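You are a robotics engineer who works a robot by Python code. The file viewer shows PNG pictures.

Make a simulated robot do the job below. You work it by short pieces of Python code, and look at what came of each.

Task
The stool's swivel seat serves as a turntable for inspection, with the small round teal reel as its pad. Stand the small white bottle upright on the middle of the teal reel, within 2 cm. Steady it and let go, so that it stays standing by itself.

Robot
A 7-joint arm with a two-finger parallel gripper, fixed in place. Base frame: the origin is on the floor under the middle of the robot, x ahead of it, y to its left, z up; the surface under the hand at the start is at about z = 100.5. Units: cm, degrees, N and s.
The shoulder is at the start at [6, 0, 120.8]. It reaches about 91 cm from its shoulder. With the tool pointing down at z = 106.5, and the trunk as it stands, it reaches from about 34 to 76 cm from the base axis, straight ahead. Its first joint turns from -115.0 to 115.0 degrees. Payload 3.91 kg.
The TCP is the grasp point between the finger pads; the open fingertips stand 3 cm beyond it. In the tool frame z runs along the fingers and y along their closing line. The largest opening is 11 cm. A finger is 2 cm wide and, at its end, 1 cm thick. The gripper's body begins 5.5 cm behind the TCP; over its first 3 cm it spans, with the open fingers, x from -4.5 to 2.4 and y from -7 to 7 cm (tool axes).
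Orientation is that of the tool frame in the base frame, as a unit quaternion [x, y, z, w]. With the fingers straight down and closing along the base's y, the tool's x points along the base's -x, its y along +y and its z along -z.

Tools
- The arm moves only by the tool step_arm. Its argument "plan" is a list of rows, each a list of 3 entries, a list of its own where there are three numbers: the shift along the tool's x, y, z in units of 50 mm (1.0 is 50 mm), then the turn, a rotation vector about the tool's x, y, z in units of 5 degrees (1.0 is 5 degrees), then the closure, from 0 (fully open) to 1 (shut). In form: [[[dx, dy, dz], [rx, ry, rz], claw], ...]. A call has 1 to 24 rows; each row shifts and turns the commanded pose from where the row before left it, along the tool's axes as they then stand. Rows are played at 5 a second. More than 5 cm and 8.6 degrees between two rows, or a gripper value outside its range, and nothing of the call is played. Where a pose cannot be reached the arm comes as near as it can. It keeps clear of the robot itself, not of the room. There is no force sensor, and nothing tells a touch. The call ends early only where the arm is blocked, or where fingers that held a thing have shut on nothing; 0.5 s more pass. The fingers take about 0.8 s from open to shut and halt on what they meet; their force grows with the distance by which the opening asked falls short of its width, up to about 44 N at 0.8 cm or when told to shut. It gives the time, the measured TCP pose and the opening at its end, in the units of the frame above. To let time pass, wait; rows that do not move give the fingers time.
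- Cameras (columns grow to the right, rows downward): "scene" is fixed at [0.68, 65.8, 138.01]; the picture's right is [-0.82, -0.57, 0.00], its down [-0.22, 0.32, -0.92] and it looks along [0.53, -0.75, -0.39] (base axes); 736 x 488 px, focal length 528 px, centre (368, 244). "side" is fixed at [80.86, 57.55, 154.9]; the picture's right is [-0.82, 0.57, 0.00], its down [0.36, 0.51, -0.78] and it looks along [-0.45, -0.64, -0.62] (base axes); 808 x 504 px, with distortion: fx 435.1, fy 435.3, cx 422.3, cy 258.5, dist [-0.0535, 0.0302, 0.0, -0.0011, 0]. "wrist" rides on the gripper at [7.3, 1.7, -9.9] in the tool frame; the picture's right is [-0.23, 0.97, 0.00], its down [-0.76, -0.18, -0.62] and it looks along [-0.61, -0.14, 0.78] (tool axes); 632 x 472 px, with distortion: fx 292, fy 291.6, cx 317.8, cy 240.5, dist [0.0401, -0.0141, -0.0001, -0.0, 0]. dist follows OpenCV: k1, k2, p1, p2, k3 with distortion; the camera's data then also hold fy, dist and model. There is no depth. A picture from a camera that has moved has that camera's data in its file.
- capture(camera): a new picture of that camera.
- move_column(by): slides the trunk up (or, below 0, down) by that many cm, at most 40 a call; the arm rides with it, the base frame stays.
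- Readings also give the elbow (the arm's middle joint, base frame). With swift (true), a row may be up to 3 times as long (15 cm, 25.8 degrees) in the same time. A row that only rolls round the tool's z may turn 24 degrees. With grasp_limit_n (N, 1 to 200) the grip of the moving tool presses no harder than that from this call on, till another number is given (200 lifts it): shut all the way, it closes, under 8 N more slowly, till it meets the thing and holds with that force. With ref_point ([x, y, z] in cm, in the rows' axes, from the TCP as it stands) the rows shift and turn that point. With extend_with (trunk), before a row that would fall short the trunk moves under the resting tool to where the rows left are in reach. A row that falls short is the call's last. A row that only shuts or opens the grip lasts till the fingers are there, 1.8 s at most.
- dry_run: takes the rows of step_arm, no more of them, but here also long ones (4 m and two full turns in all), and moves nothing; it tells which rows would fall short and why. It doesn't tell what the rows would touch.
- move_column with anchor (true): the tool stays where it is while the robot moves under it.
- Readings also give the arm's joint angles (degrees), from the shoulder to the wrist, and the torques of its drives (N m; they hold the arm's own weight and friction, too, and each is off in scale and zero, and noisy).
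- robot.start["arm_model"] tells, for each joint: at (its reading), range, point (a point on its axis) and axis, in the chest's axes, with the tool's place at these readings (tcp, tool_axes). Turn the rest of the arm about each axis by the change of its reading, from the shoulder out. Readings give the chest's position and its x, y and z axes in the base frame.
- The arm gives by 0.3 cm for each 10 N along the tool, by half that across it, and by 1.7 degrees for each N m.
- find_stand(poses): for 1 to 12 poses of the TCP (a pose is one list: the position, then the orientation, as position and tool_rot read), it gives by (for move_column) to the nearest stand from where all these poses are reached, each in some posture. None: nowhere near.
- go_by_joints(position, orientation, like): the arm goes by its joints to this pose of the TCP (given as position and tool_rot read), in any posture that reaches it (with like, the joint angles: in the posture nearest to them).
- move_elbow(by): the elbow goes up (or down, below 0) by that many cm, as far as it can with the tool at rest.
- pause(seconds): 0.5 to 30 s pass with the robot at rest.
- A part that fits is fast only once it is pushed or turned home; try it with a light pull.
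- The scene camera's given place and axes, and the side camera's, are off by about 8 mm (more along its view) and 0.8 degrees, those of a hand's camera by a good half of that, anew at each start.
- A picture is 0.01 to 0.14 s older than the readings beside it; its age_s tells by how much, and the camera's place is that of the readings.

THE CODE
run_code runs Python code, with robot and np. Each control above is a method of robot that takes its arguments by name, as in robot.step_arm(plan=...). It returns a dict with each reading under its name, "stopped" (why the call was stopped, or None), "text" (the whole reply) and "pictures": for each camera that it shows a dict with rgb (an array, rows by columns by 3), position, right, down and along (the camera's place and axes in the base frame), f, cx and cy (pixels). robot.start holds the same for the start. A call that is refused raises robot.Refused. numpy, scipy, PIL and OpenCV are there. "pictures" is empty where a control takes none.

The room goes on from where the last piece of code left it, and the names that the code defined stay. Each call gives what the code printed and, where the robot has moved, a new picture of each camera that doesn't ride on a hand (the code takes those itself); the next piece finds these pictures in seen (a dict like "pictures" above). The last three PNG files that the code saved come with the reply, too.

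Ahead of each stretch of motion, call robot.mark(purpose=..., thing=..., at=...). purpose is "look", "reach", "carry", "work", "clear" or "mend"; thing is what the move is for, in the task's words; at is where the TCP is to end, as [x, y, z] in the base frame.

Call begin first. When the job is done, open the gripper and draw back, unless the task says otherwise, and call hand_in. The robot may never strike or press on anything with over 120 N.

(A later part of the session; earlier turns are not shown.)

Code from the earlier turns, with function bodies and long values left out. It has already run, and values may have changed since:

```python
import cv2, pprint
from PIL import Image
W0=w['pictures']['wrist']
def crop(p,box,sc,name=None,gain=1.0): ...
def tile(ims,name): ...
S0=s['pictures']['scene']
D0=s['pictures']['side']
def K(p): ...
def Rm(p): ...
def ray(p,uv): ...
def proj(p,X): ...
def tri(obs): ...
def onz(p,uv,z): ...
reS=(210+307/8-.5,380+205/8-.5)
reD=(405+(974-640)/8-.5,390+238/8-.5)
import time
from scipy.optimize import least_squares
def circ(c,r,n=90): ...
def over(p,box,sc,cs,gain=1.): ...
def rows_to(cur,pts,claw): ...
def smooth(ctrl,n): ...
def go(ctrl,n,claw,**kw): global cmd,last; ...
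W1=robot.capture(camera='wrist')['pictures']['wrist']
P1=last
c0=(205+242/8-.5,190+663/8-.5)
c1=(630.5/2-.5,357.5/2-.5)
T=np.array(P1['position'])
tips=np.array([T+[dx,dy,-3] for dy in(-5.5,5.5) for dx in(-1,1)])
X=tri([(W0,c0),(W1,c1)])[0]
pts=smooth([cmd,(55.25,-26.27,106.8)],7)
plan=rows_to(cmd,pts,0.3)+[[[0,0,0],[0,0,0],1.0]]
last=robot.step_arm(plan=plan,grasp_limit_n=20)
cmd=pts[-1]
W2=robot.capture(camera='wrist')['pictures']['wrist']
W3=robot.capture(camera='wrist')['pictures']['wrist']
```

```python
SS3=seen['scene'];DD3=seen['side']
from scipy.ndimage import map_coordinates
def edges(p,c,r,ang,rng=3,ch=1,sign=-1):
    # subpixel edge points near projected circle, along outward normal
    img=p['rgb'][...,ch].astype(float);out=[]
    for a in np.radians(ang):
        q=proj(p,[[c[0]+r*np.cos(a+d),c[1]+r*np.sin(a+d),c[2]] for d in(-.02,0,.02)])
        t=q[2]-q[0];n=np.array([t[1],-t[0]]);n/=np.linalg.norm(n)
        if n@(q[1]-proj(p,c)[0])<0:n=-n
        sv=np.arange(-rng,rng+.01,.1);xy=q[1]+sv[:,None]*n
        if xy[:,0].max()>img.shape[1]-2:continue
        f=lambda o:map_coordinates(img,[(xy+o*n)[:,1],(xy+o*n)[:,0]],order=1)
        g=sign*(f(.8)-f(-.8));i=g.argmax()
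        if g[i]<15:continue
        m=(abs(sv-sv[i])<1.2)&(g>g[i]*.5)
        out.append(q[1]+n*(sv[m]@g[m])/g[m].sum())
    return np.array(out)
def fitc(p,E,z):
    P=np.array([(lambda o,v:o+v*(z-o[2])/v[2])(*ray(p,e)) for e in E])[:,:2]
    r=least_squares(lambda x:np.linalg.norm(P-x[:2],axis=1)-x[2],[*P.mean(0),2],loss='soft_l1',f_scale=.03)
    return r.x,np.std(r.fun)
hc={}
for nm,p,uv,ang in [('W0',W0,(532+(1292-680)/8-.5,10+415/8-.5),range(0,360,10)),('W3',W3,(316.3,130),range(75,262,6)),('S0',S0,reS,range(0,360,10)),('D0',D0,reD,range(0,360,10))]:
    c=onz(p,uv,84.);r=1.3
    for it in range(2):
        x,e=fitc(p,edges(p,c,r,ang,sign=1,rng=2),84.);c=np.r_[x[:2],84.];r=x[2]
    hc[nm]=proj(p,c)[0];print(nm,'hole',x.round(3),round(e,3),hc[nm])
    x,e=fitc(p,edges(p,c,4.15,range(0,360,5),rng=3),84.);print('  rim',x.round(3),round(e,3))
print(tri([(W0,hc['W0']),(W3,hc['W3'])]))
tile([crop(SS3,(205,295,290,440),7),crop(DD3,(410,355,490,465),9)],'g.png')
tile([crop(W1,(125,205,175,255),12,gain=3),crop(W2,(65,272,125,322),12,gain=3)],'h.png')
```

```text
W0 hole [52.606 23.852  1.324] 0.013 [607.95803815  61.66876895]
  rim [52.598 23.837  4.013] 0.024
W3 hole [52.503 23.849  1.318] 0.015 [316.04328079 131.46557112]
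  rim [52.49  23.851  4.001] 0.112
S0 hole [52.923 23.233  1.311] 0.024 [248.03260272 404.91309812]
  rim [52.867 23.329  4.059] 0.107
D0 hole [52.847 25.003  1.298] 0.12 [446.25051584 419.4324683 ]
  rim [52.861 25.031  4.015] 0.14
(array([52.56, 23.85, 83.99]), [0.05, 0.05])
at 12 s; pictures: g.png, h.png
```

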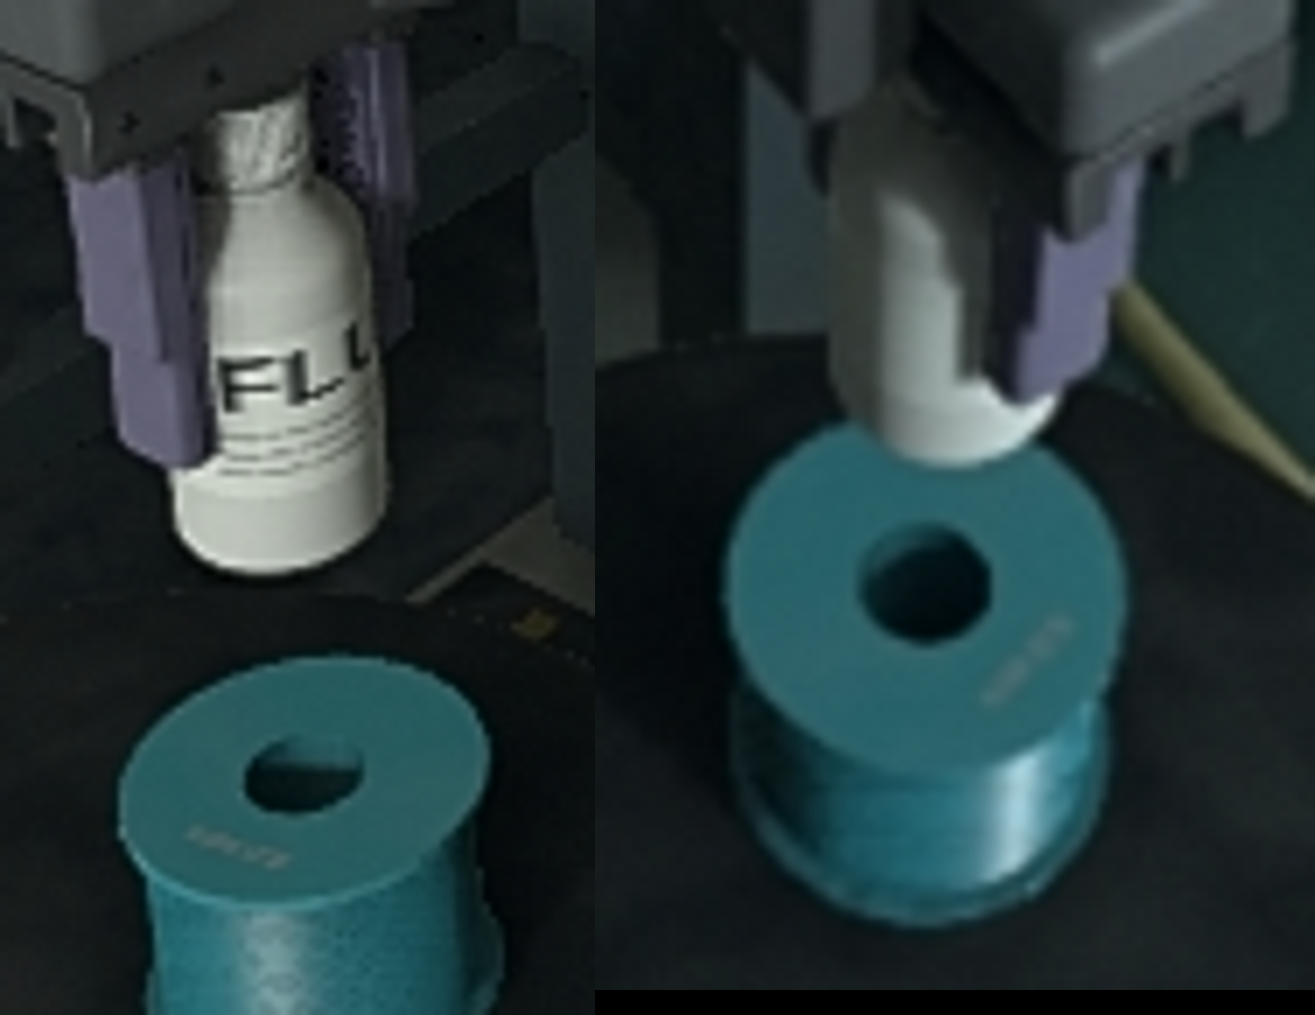

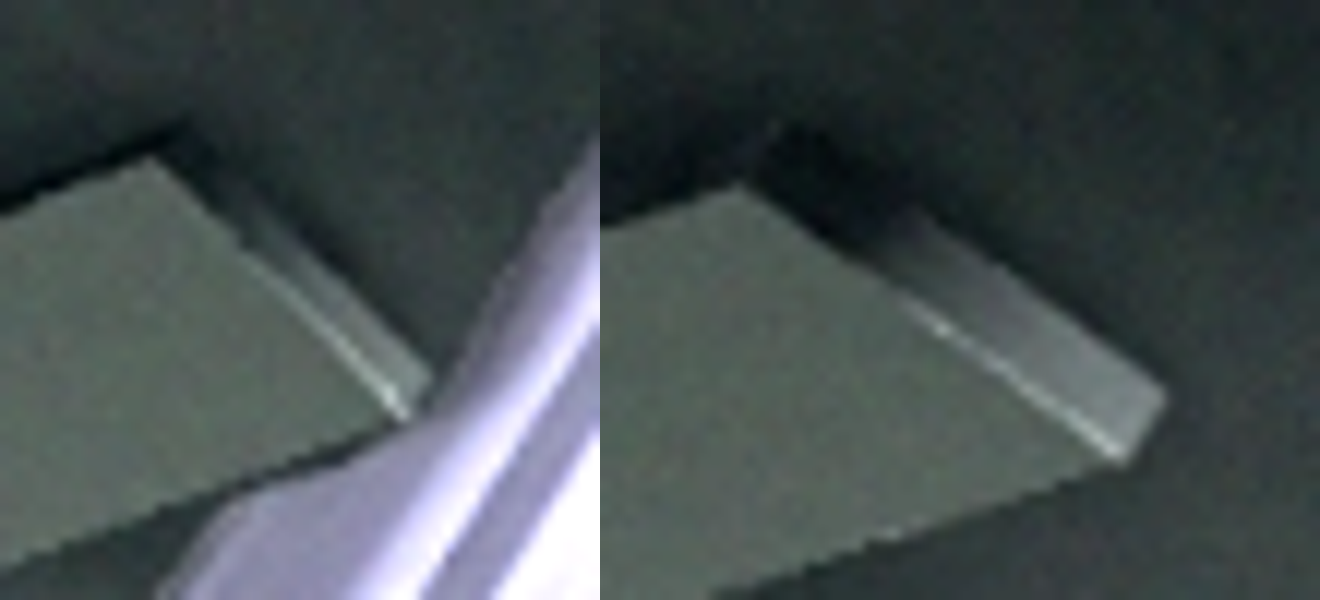

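```python
def line_edges(p,A,B,z=100.5,n=30,rng=5):
    img=p['rgb'][...,0].astype(float)-0*p['rgb'][...,2];out=[]
    for t in np.linspace(0,1,n):
        X=np.r_[np.array(A)*(1-t)+np.array(B)*t,z];d=np.r_[np.array(B)-np.array(A),0]*.01
        q=proj(p,[X,X+d]);tt=q[1]-q[0];nn=np.array([tt[1],-tt[0]]);nn/=np.linalg.norm(nn)
        sv=np.arange(-rng,rng+.01,.1);xy=q[0]+sv[:,None]*nn
        if xy.min()<2 or xy[:,0].max()>628:continue
        f=lambda o:map_coordinates(img,[(xy+o*nn)[:,1],(xy+o*nn)[:,0]],order=1)
        g=abs(f(.8)-f(-.8));i=g.argmax()
        if g[i]<10:continue
        m=(abs(sv-sv[i])<1.2)&(g>g[i]*.5);out.append(q[0]+nn*(sv[m]@g[m])/g[m].sum())
    return out
def onz_(p,e,z):
    o,v=ray(p,e);return o+v*(z-o[2])/v[2]
for z in(99.5,100,100.5,101):
    a=[np.median([onz_(p,e,z)[0] for e in line_edges(p,(50,-19),(50,-38))]) for p in(W0,W1,W2)]
    b=[np.median([onz_(p,e,z)[1] for e in line_edges(p,(51,-15.1),(60,-15.1))]) for p in(W0,W1,W2)]
    print(z,np.round(a,2),np.round(b,2))
# bottle base in fixed cameras, relative to reel centre in that same camera
for nm,p,cc,ang in [('scene',SS3,(52.9,23.28),range(75,205,6)),('side',DD3,(52.86,25.02),range(10,110,6))]:
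    c=onz(p,(205+280/7-.5,295+505/7-.5) if nm=='scene' else (410+(955-595)/9-.5,355+372/9-.5),90.3)
    E=edges(p,c,2.15,ang,rng=3,ch=0)
    for z in(89.5,90,90.5,91):
        P=np.array([onz_(p,e,z) for e in E])[:,:2]
        r=least_squares(lambda x:np.linalg.norm(P-x,axis=1)-2.17,c[:2],loss='soft_l1',f_scale=.03)
        print(nm,z,(r.x-cc).round(2),np.std(r.fun).round(3),fitc(p,E,z)[0].round(2))
E=edges(W3,(52.4,23.85,90.6),2.15,range(115,220,5),rng=6,ch=0)
for z in(89.5,90,90.5,91):print('wrist',z,fitc(W3,E,z))
```

```text
99.5 [50.22 49.94 49.92] [-15.3  -14.58 -14.41]
100 [50.02 49.9  49.86] [-15.28 -14.77 -14.71]
100.5 [49.82 49.87 49.81] [-15.26 -14.95 -15.  ]
101 [49.62 49.83 49.75] [-15.24 -15.14 -15.3 ]
scene 89.5 [ 1.44 -1.4 ] 0.016 [54.31 21.91  2.14]
scene 90 [ 0.91 -0.96] 0.019 [53.76 22.36  2.11]
scene 90.5 [ 0.37 -0.53] 0.023 [53.2  22.81  2.09]
scene 91 [-2.83  2.42] 0.637 [52.65 23.27  2.07]
side 89.5 [-1.04 -0.96] 0.043 [51.91 24.22  2.  ]
side 90 [-0.82 -0.72] 0.044 [52.13 24.48  1.99]
side 90.5 [-0.61 -0.48] 0.045 [52.35 24.73  1.97]
side 91 [-0.39 -0.24] 0.046 [52.57 24.99  1.96]
wrist 89.5 (array([53.0317169 , 23.64335308,  2.32000804]), np.float64(0.006725379544426844))
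wrist 90 (array([52.80381911, 23.70455226,  2.25197298]), np.float64(0.006528096639119742))
wrist 90.5 (array([52.57592085, 23.76575064,  2.18393834]), np.float64(0.006330821283067167))
wrist 91 (array([52.34802211, 23.82694825,  2.11590411]), np.float64(0.006133552947192083))
at 12 s; pictures: none, as the robot has not moved
```

```python
robot.mark(purpose='carry',thing='small white bottle',at=[52.7,24.0,89.8])
go([cmd+[0.2,0.08,-5.8]],7,1.0)
W4=robot.capture(camera='wrist')['pictures']['wrist'];P4=last
SS4=robot.capture(camera='scene')['pictures']['scene'];DD4=robot.capture(camera='side')['pictures']['side']
Image.fromarray(W4['rgb']).resize((1264,944),Image.BICUBIC).save('w4.png')
tile([crop(SS4,(205,335,290,460),8),crop(DD4,(410,365,490,465),10)],'g.png')
for z in (83.5,84,84.5):
    print(z,[fitc(p,edges(p,(52.5,23.85,84),4.0,range(90,245,4),rng=5),z) for p in (W3,W4)])
```

```text
clock: 13.7
position: [52.92, 24.23, 90.91]
tool_rot: [0.0, 1.0, -0.001, 0.0]
width: 4.32
joint angles: [-18.4, 59.9, 13.4, 93.9, -24.6, 29.0, 47.0]
joint torques: [-0.02, -25.0, 2.04, -4.42, 0.05, 0.07, -0.01]
elbow: [39.33, 11.72, 137.03]
joints allow a turn about the tool's z of: [190.0, -250.0]
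trunk travel left (down, up): [-79.3, 19.7]
chest position: [-0.01, 0.02, 120.79]
chest axes: [[1.0, -0.0003, -0.0003], [0.0003, 1.0, -0.0001], [0.0003, 0.0001, 1.0]] None
83.5 [(array([52.58610767, 23.84047894,  4.02912535]), np.float64(0.08897215090383417)), (array([52.49949463, 23.70602654,  4.0544916 ]), np.float64(0.05508857128737455))]
84 [(array([52.42661664, 23.8818272 ,  3.94146954]), np.float64(0.08697081017892884)), (array([52.29874748, 23.76641826,  3.93677044]), np.float64(0.053451702616569584))]
84.5 [(array([52.26712272, 23.92317529,  3.85381263]), np.float64(0.0849698451055117)), (array([52.09800107, 23.8268084 ,  3.81904932]), np.float64(0.051815437472289366))]
at 14 s; pictures: scene, side, w4.png, g.png
```

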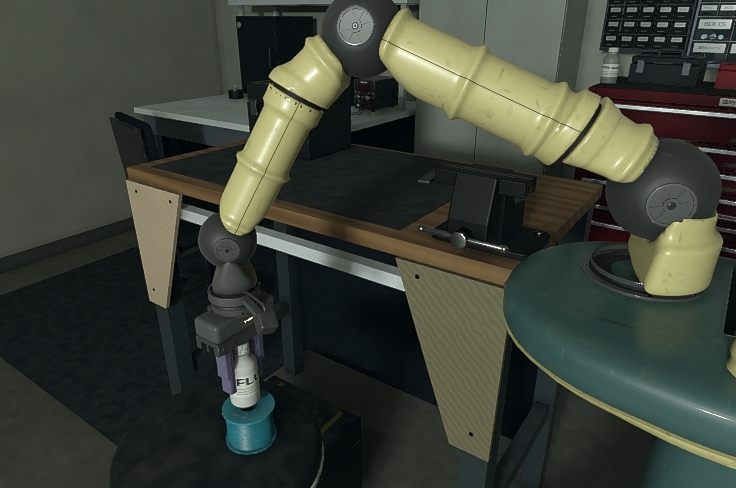

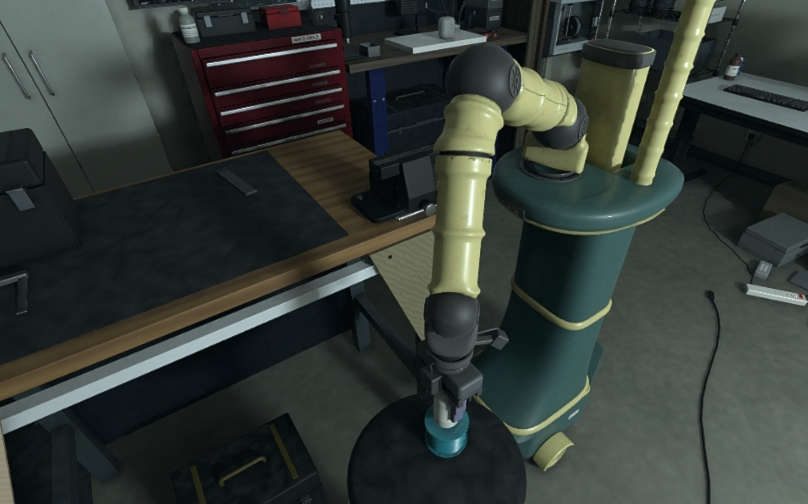

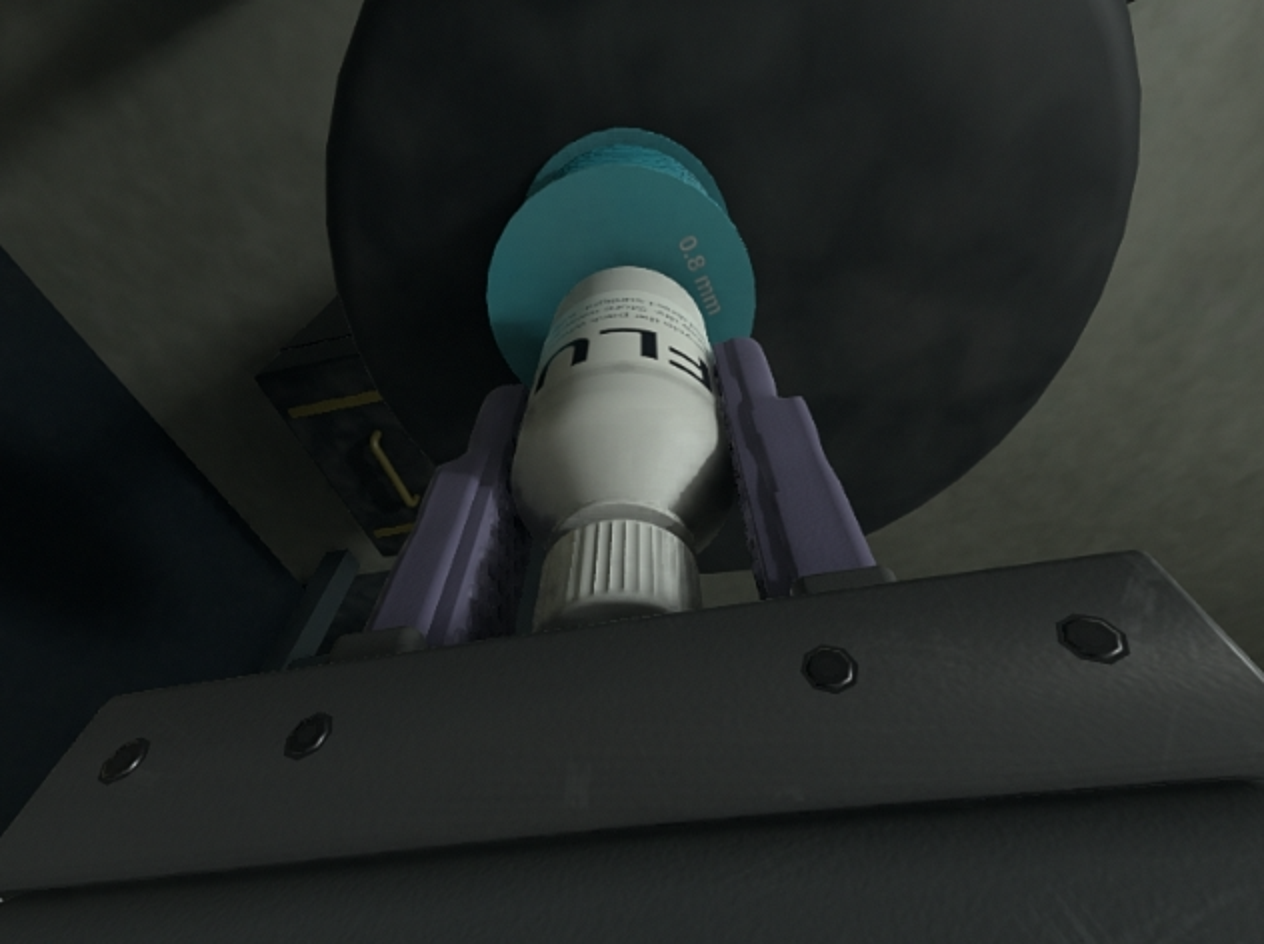

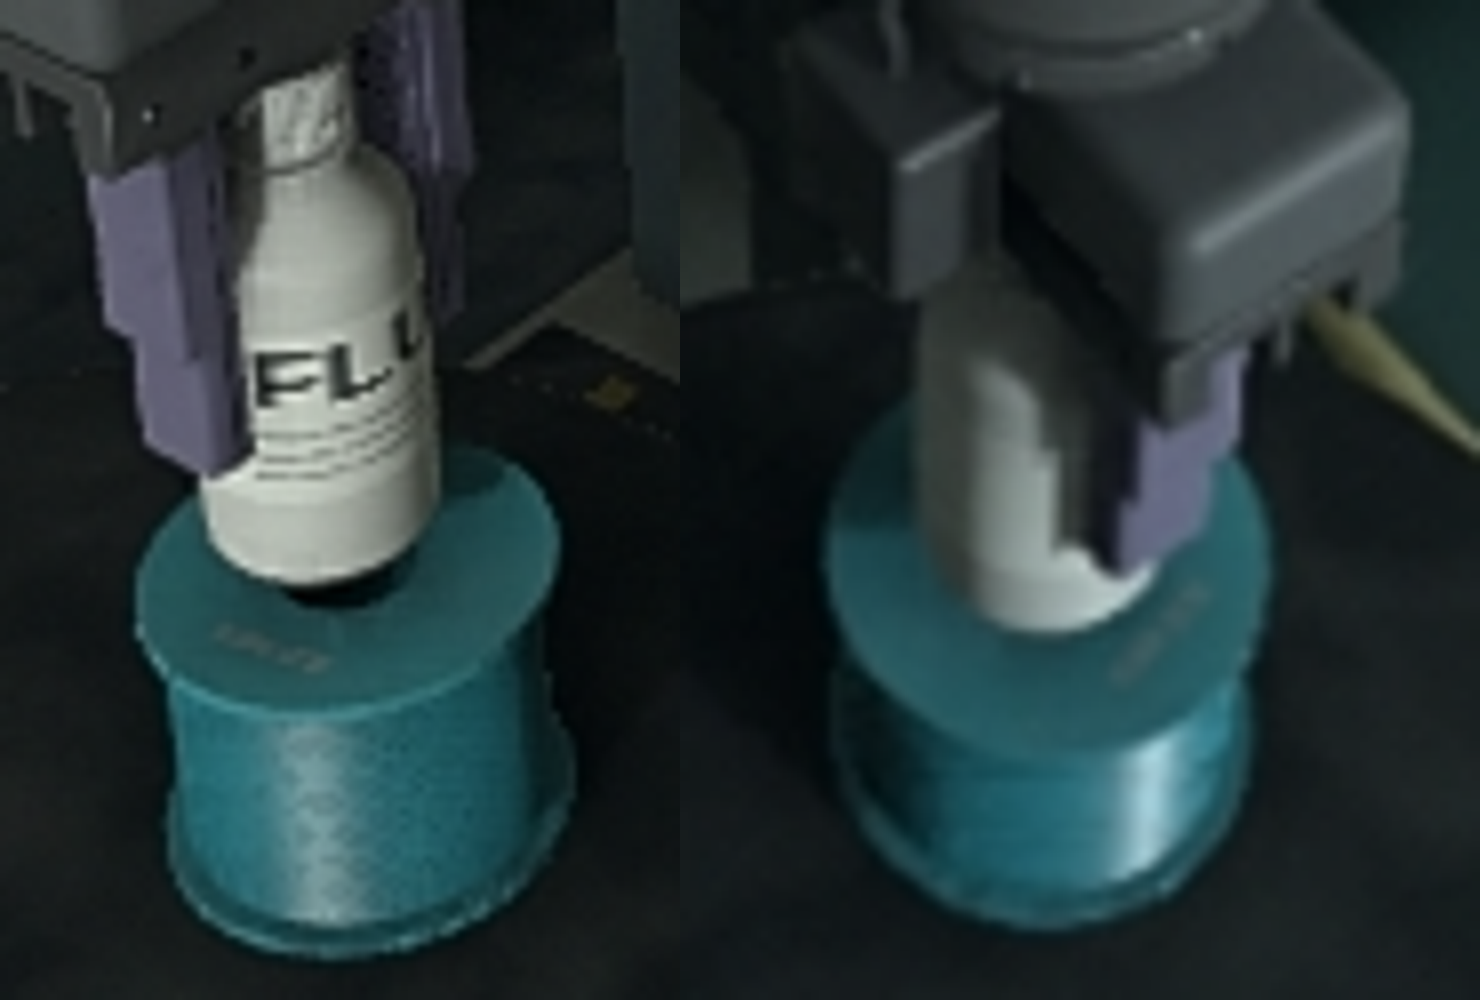

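```python
def teal(p):
    q=dict(p);a=p['rgb'].astype(float);q['rgb']=((a[...,1]+a[...,2])/2-a[...,0])[...,None]*2;return q
def rel(W,SS,DD,g0,save='o.png'):
    obs=[];ims=[]
    for nm,p,cc,angR,angB,box,sc in [('w',W,(52.4,23.8),list(range(70,130,3))+list(range(205,262,3)),range(115,220,5),(235,55,390,215),4),('s',SS,(52.9,23.28),range(20,250,5),range(75,205,6),(215,375,285,435),8),('d',DD,(52.86,25.02),range(-40,150,5),range(5,105,6),(418,395,478,450),8)]:
        ER=edges(p,(*cc,84),4.0,angR,rng=4)
        if nm=='w':
            ER=np.r_[ER,edges(p,(*cc,84),4.0,range(130,205,4),rng=4).reshape(-1,2)]
        x,e=fitc(p,ER,84.)
        c=np.r_[x[:2],84+g0]
        E=edges(p,c,2.1,angB,rng=5,ch=0);obs.append((p,E,x[:2]));print(nm,x.round(2),len(ER),len(E))
        im=np.array(over(p,box,sc,[((*x[:2],84),x[2])]))
        for u in np.r_[E,ER]:cv2.circle(im,tuple(((u+.5-box[:2])*sc).round().astype(int).tolist()),2,(255,255,0),-1)
        ims.append(Image.fromarray(im))
    tile(ims,save)
    def f(x,r=None):
        return np.concatenate([np.linalg.norm(np.array([onz_(p,e,84+x[2])[:2] for e in E])-cc-x[:2],axis=1)-(r or x[3]) for p,E,cc in obs])
    r=least_squares(f,[0,0,g0,2.1],loss='soft_l1',f_scale=.03);print('dx dy gap r',r.x.round(2),np.std(r.fun))
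    for rr in(2.0,2.15):
        r=least_squares(lambda x:f(x,rr),[0,0,g0],loss='soft_l1',f_scale=.03);print(rr,r.x.round(2),np.std(r.fun))
rel(W4,SS4,DD4,1.1)
```

```text
w [52.32 23.75  3.95] 48 10
s [52.67 23.49  4.  ] 41 22
d [52.91 25.15  3.99] 29 17
dx dy gap r [0.22 0.18 1.63 2.1 ] 0.10230774314350882
2.0 [0.17 0.27 1.59] 0.09373098858425816
2.15 [0.23 0.14 1.64] 0.10900858026750472
at 14 s; pictures: o.png
```

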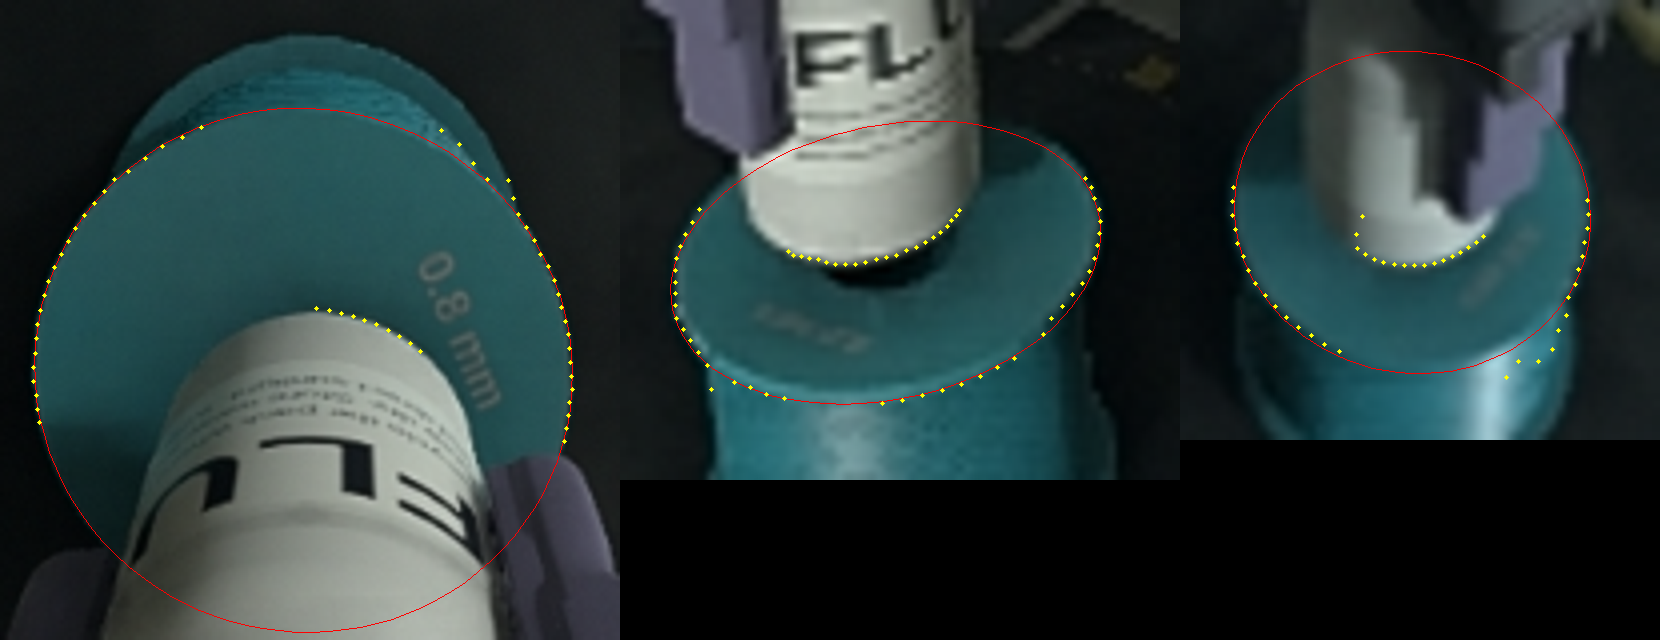

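```python
def boost(p,g=2.5):
    q=dict(p);q['rgb']=p['rgb'].astype(float)*g;return q
def rel2(W,SS,DD,g0,d0=(0,0)):
    ER=edges(W,(52.35,23.78,84),3.97,list(range(72,118,3))+list(range(205,262,3)),rng=4)
    xw,e=fitc(W,ER,84.);print('wrist rim',xw.round(2),e.round(3))
    obs=[];ims=[]
    for p,cc,ang,box,sc in [(W,xw[:2],range(115,220,5),(235,55,390,215),4),(SS,np.array([52.92,23.24]),range(70,205,6),(215,375,285,435),8),(DD,np.array([52.85,25.0]),range(25,105,6),(418,395,478,450),8)]:
        E=edges(boost(p),np.r_[cc+d0,84+g0],2.1,ang,rng=4,ch=0);obs.append((p,E,cc,box,sc))
    def f(x,r=None):
        return np.concatenate([np.linalg.norm(np.array([onz_(p,e,84+x[2])[:2] for e in E])-cc-x[:2],axis=1)-(r or x[3]) for p,E,cc,_,_ in obs])
    r=least_squares(f,[0,0,g0,2.1],loss='soft_l1',f_scale=.03);print('dx dy gap r',r.x.round(2),np.std(r.fun).round(3))
    tile([over(p,box,sc,[((*(cc+r.x[:2]),84+r.x[2]),r.x[3]),((*cc,84),4.0)]) for p,E,cc,box,sc in obs],'o.png')
rel2(W4,SS4,DD4,1.3,(.3,.3))
```

```text
wrist rim [52.33 23.74  3.95] 0.008
dx dy gap r [0.26 0.18 1.29 2.08] 0.024
at 14 s; pictures: o.png
```

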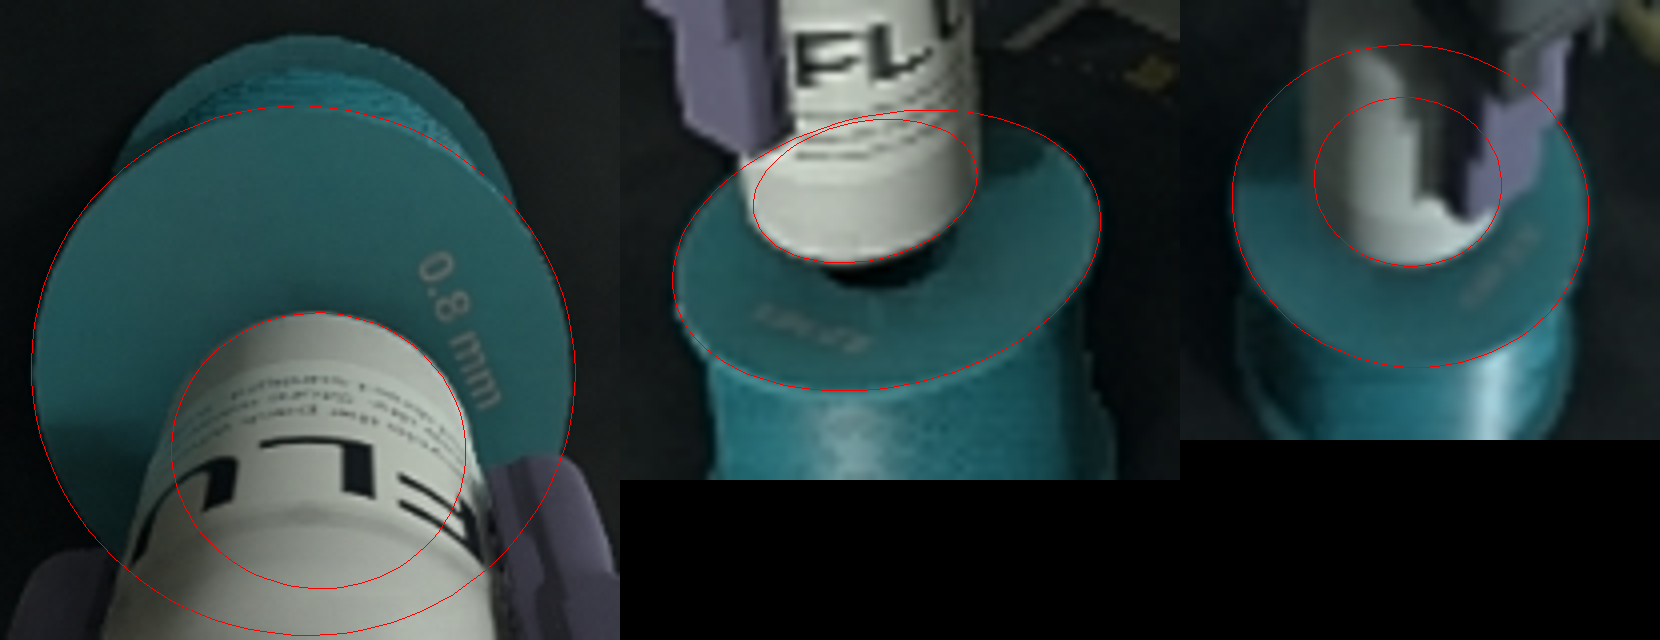

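```python
robot.mark(purpose='carry',thing='small white bottle',at=[52.64,24.05,89.6])
d=np.array([-.28,-.18,0])
go([cmd+d+[0,0,-.4],cmd+d+[0,0,-.8],cmd+d+[0,0,-1.3]],5,1.0)
W5=robot.capture(camera='wrist')['pictures']['wrist'];P5=last
SS5=robot.capture(camera='scene')['pictures']['scene'];DD5=robot.capture(camera='side')['pictures']['side']
rel2(W5,SS5,DD5,0.1)
```

```text
clock: 14.8
position: [52.63, 23.87, 89.79]
tool_rot: [0.0, 1.0, -0.001, 0.0]
width: 4.32
joint angles: [-18.7, 61.1, 12.7, 94.3, -24.9, 27.5, 47.3]
joint torques: [-0.44, -21.91, 1.71, -4.25, 0.07, 0.1, -0.09]
elbow: [39.56, 12.1, 136.18]
joints allow a turn about the tool's z of: [190.0, -250.0]
trunk travel left (down, up): [-79.3, 19.7]
chest position: [-0.04, 0.0, 120.8]
chest axes: [[1.0, -0.0002, 0.0], [0.0002, 1.0, 0.0], [0.0, 0.0, 1.0]] None
wrist rim [52.32 23.84  3.97] 0.009
dx dy gap r [-0.12 -0.03  0.19  2.08] 0.043
at 15 s; pictures: scene, side, o.png
```

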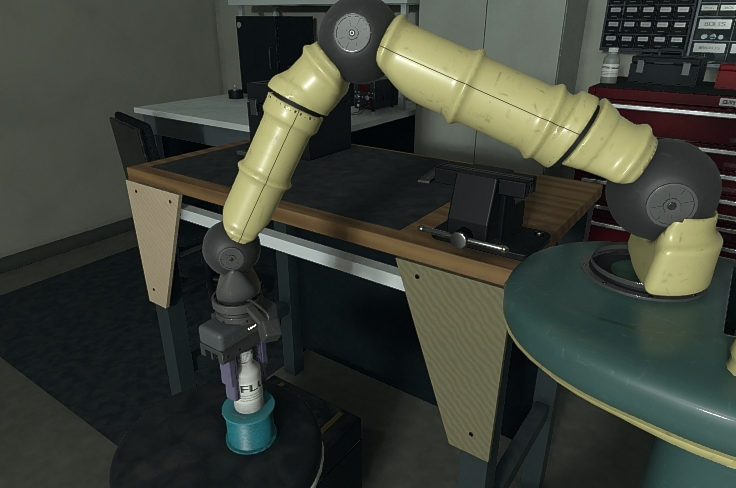

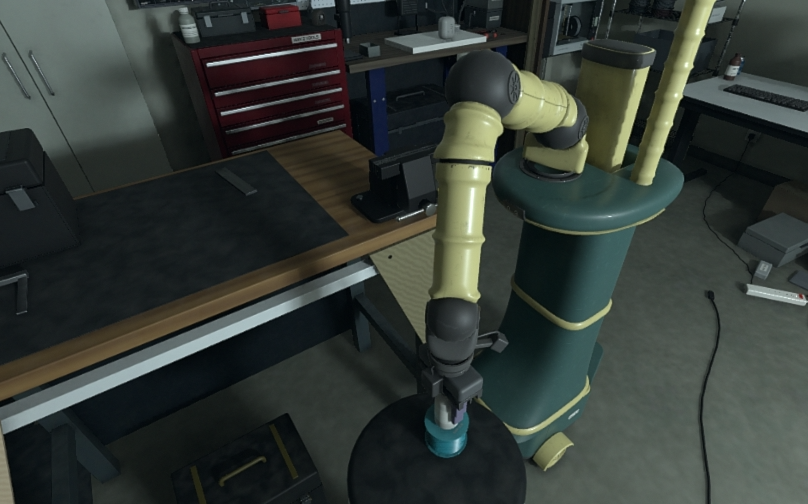

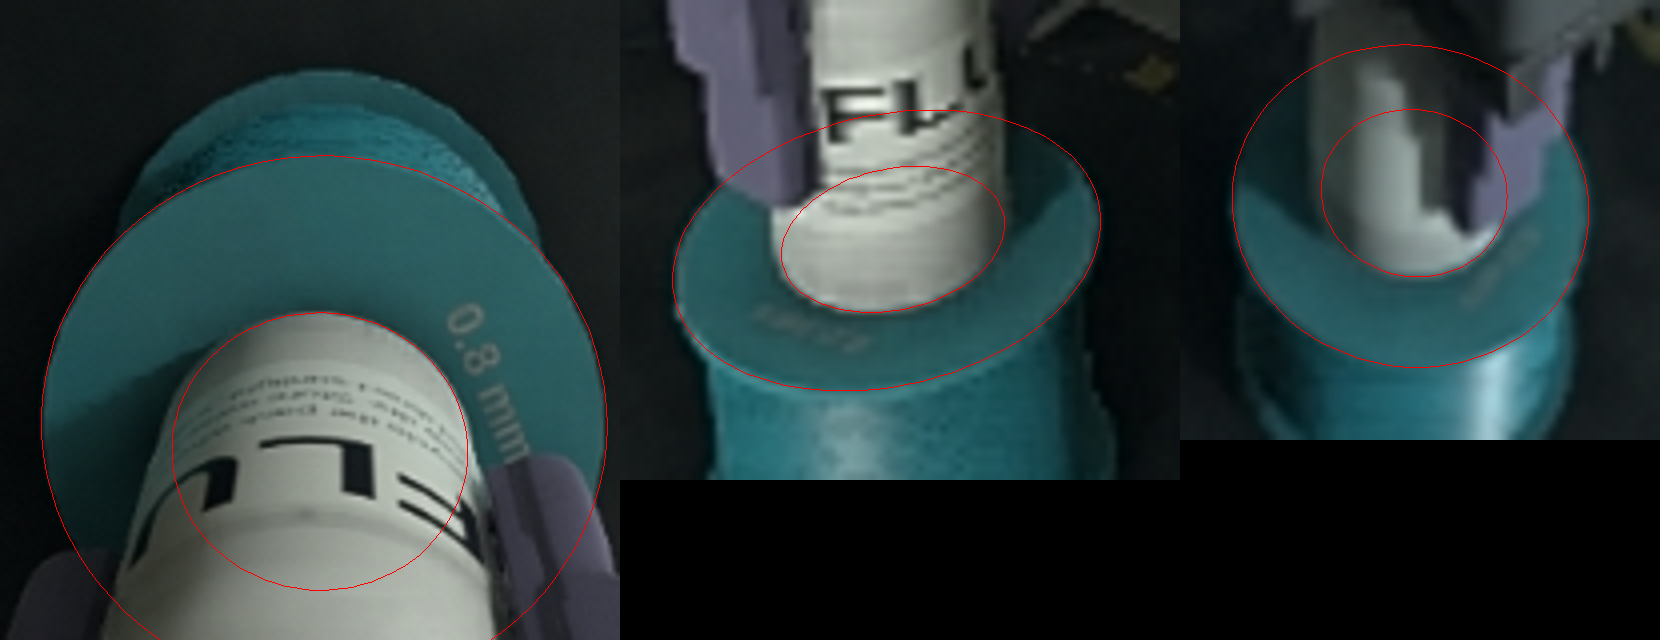

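```python
robot.mark(purpose='clear',thing='small white bottle',at=[52.6,23.9,106.6])
pts=smooth([cmd,cmd+[0,0,17]],9)
plan=[[[0,0,0],[0,0,0],c] for c in(0.55,0.3)]+rows_to(cmd,pts,0.0)
last=robot.step_arm(plan=plan);cmd=pts[-1];print(last['text'],last['stopped'])
W6=robot.capture(camera='wrist')['pictures']['wrist']
SS6=robot.capture(camera='scene')['pictures']['scene']
time.sleep(3)
SS7=robot.capture(camera='scene')['pictures']['scene'];DD7=robot.capture(camera='side')['pictures']['side']
Image.fromarray(W6['rgb']).resize((1264,944),Image.BICUBIC).save('w6.png')
tile([crop(SS6,(205,335,290,460),6),crop(SS7,(205,335,290,460),6),crop(DD7,(410,365,490,465),7)],'g.png')
```

```text
clock: 17.8
position: [52.67, 23.87, 106.67]
tool_rot: [0.0, 1.0, -0.001, 0.0]
width: 10.98
joint angles: [-13.6, 43.0, 20.3, 95.8, -19.7, 44.8, 43.1]
joint torques: [0.18, -21.02, 2.43, -6.18, 0.08, 0.21, -0.05]
elbow: [34.0, 7.86, 146.98]
joints allow a turn about the tool's z of: [190.0, -250.0]
trunk travel left (down, up): [-79.3, 19.7]
chest position: [0.01, 0.12, 120.68]
chest axes: [[1.0, 0.0, -0.0003], [0.0, 1.0, -0.0001], [0.0003, 0.0001, 1.0]] None
at 18 s; pictures: scene, side, w6.png, g.png
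```

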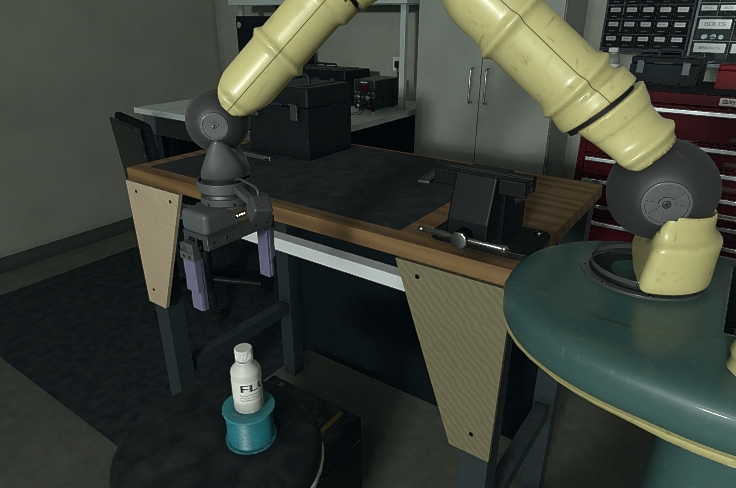

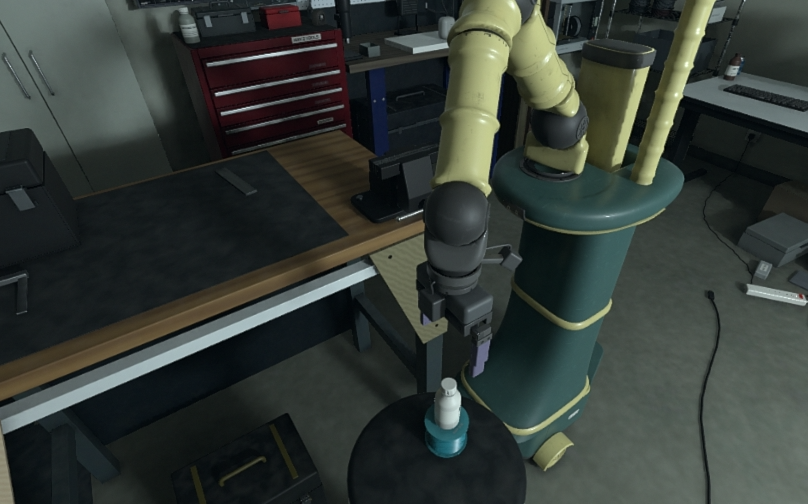

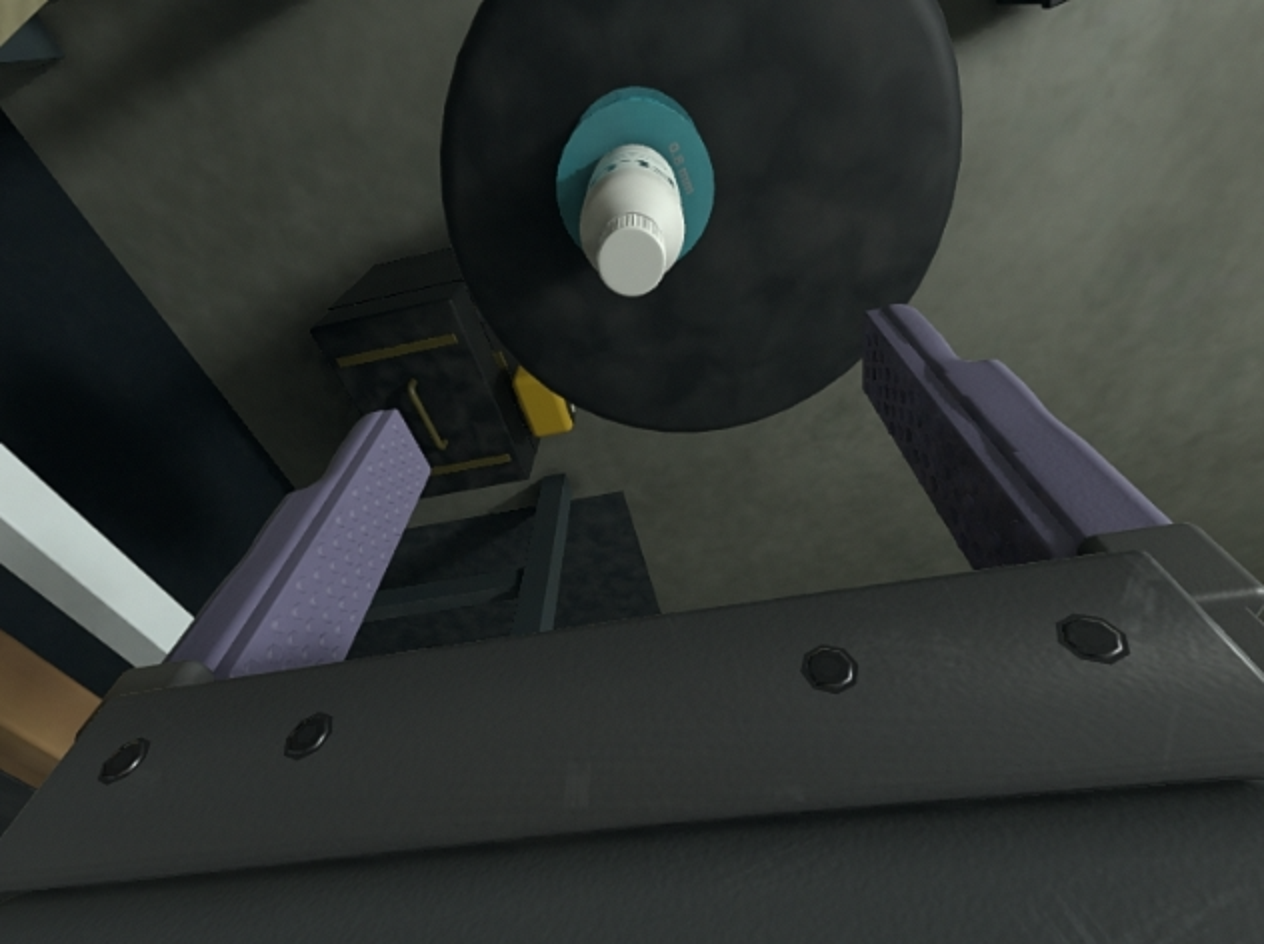

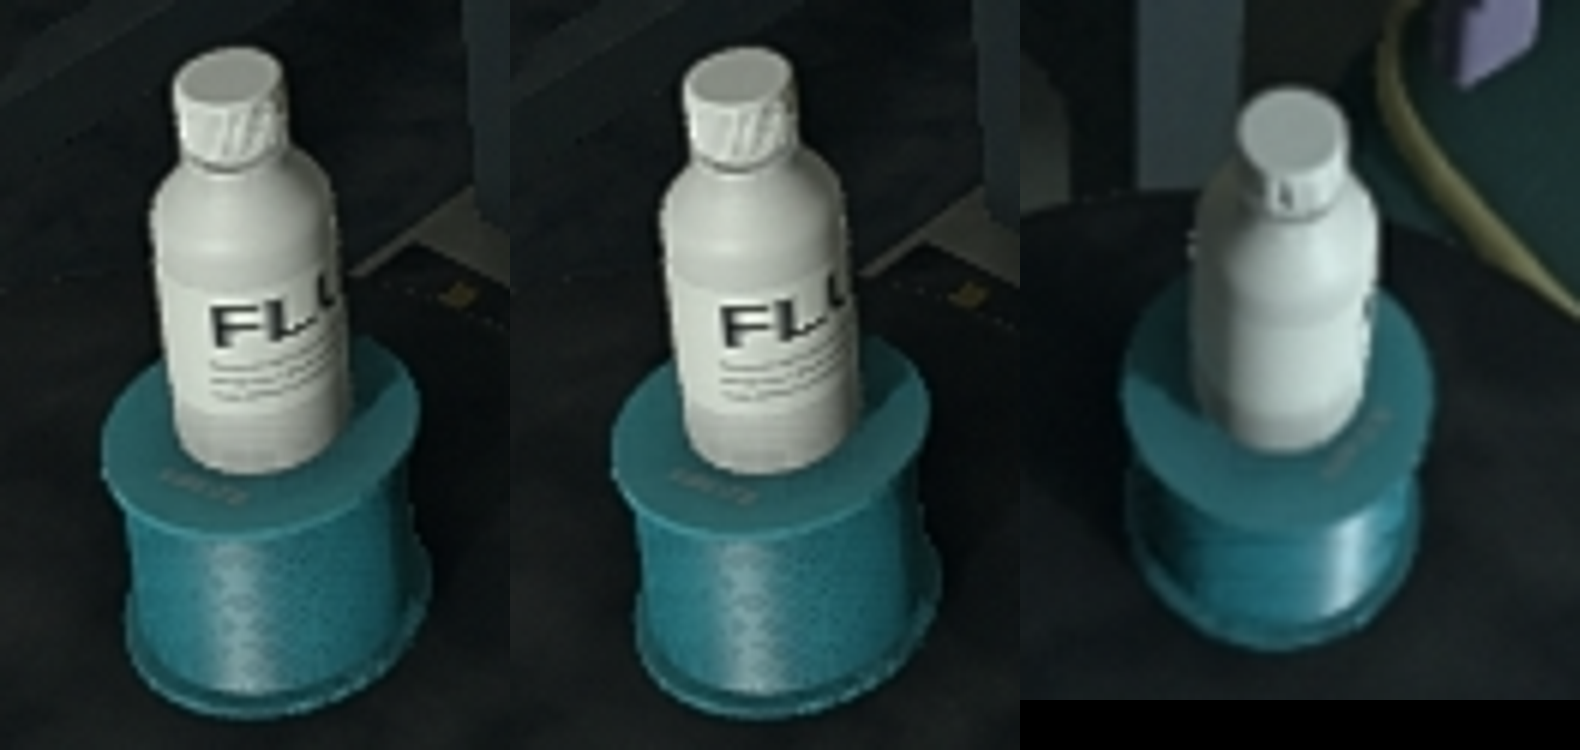

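Request:
hand_in()

```text
Handed in.
```

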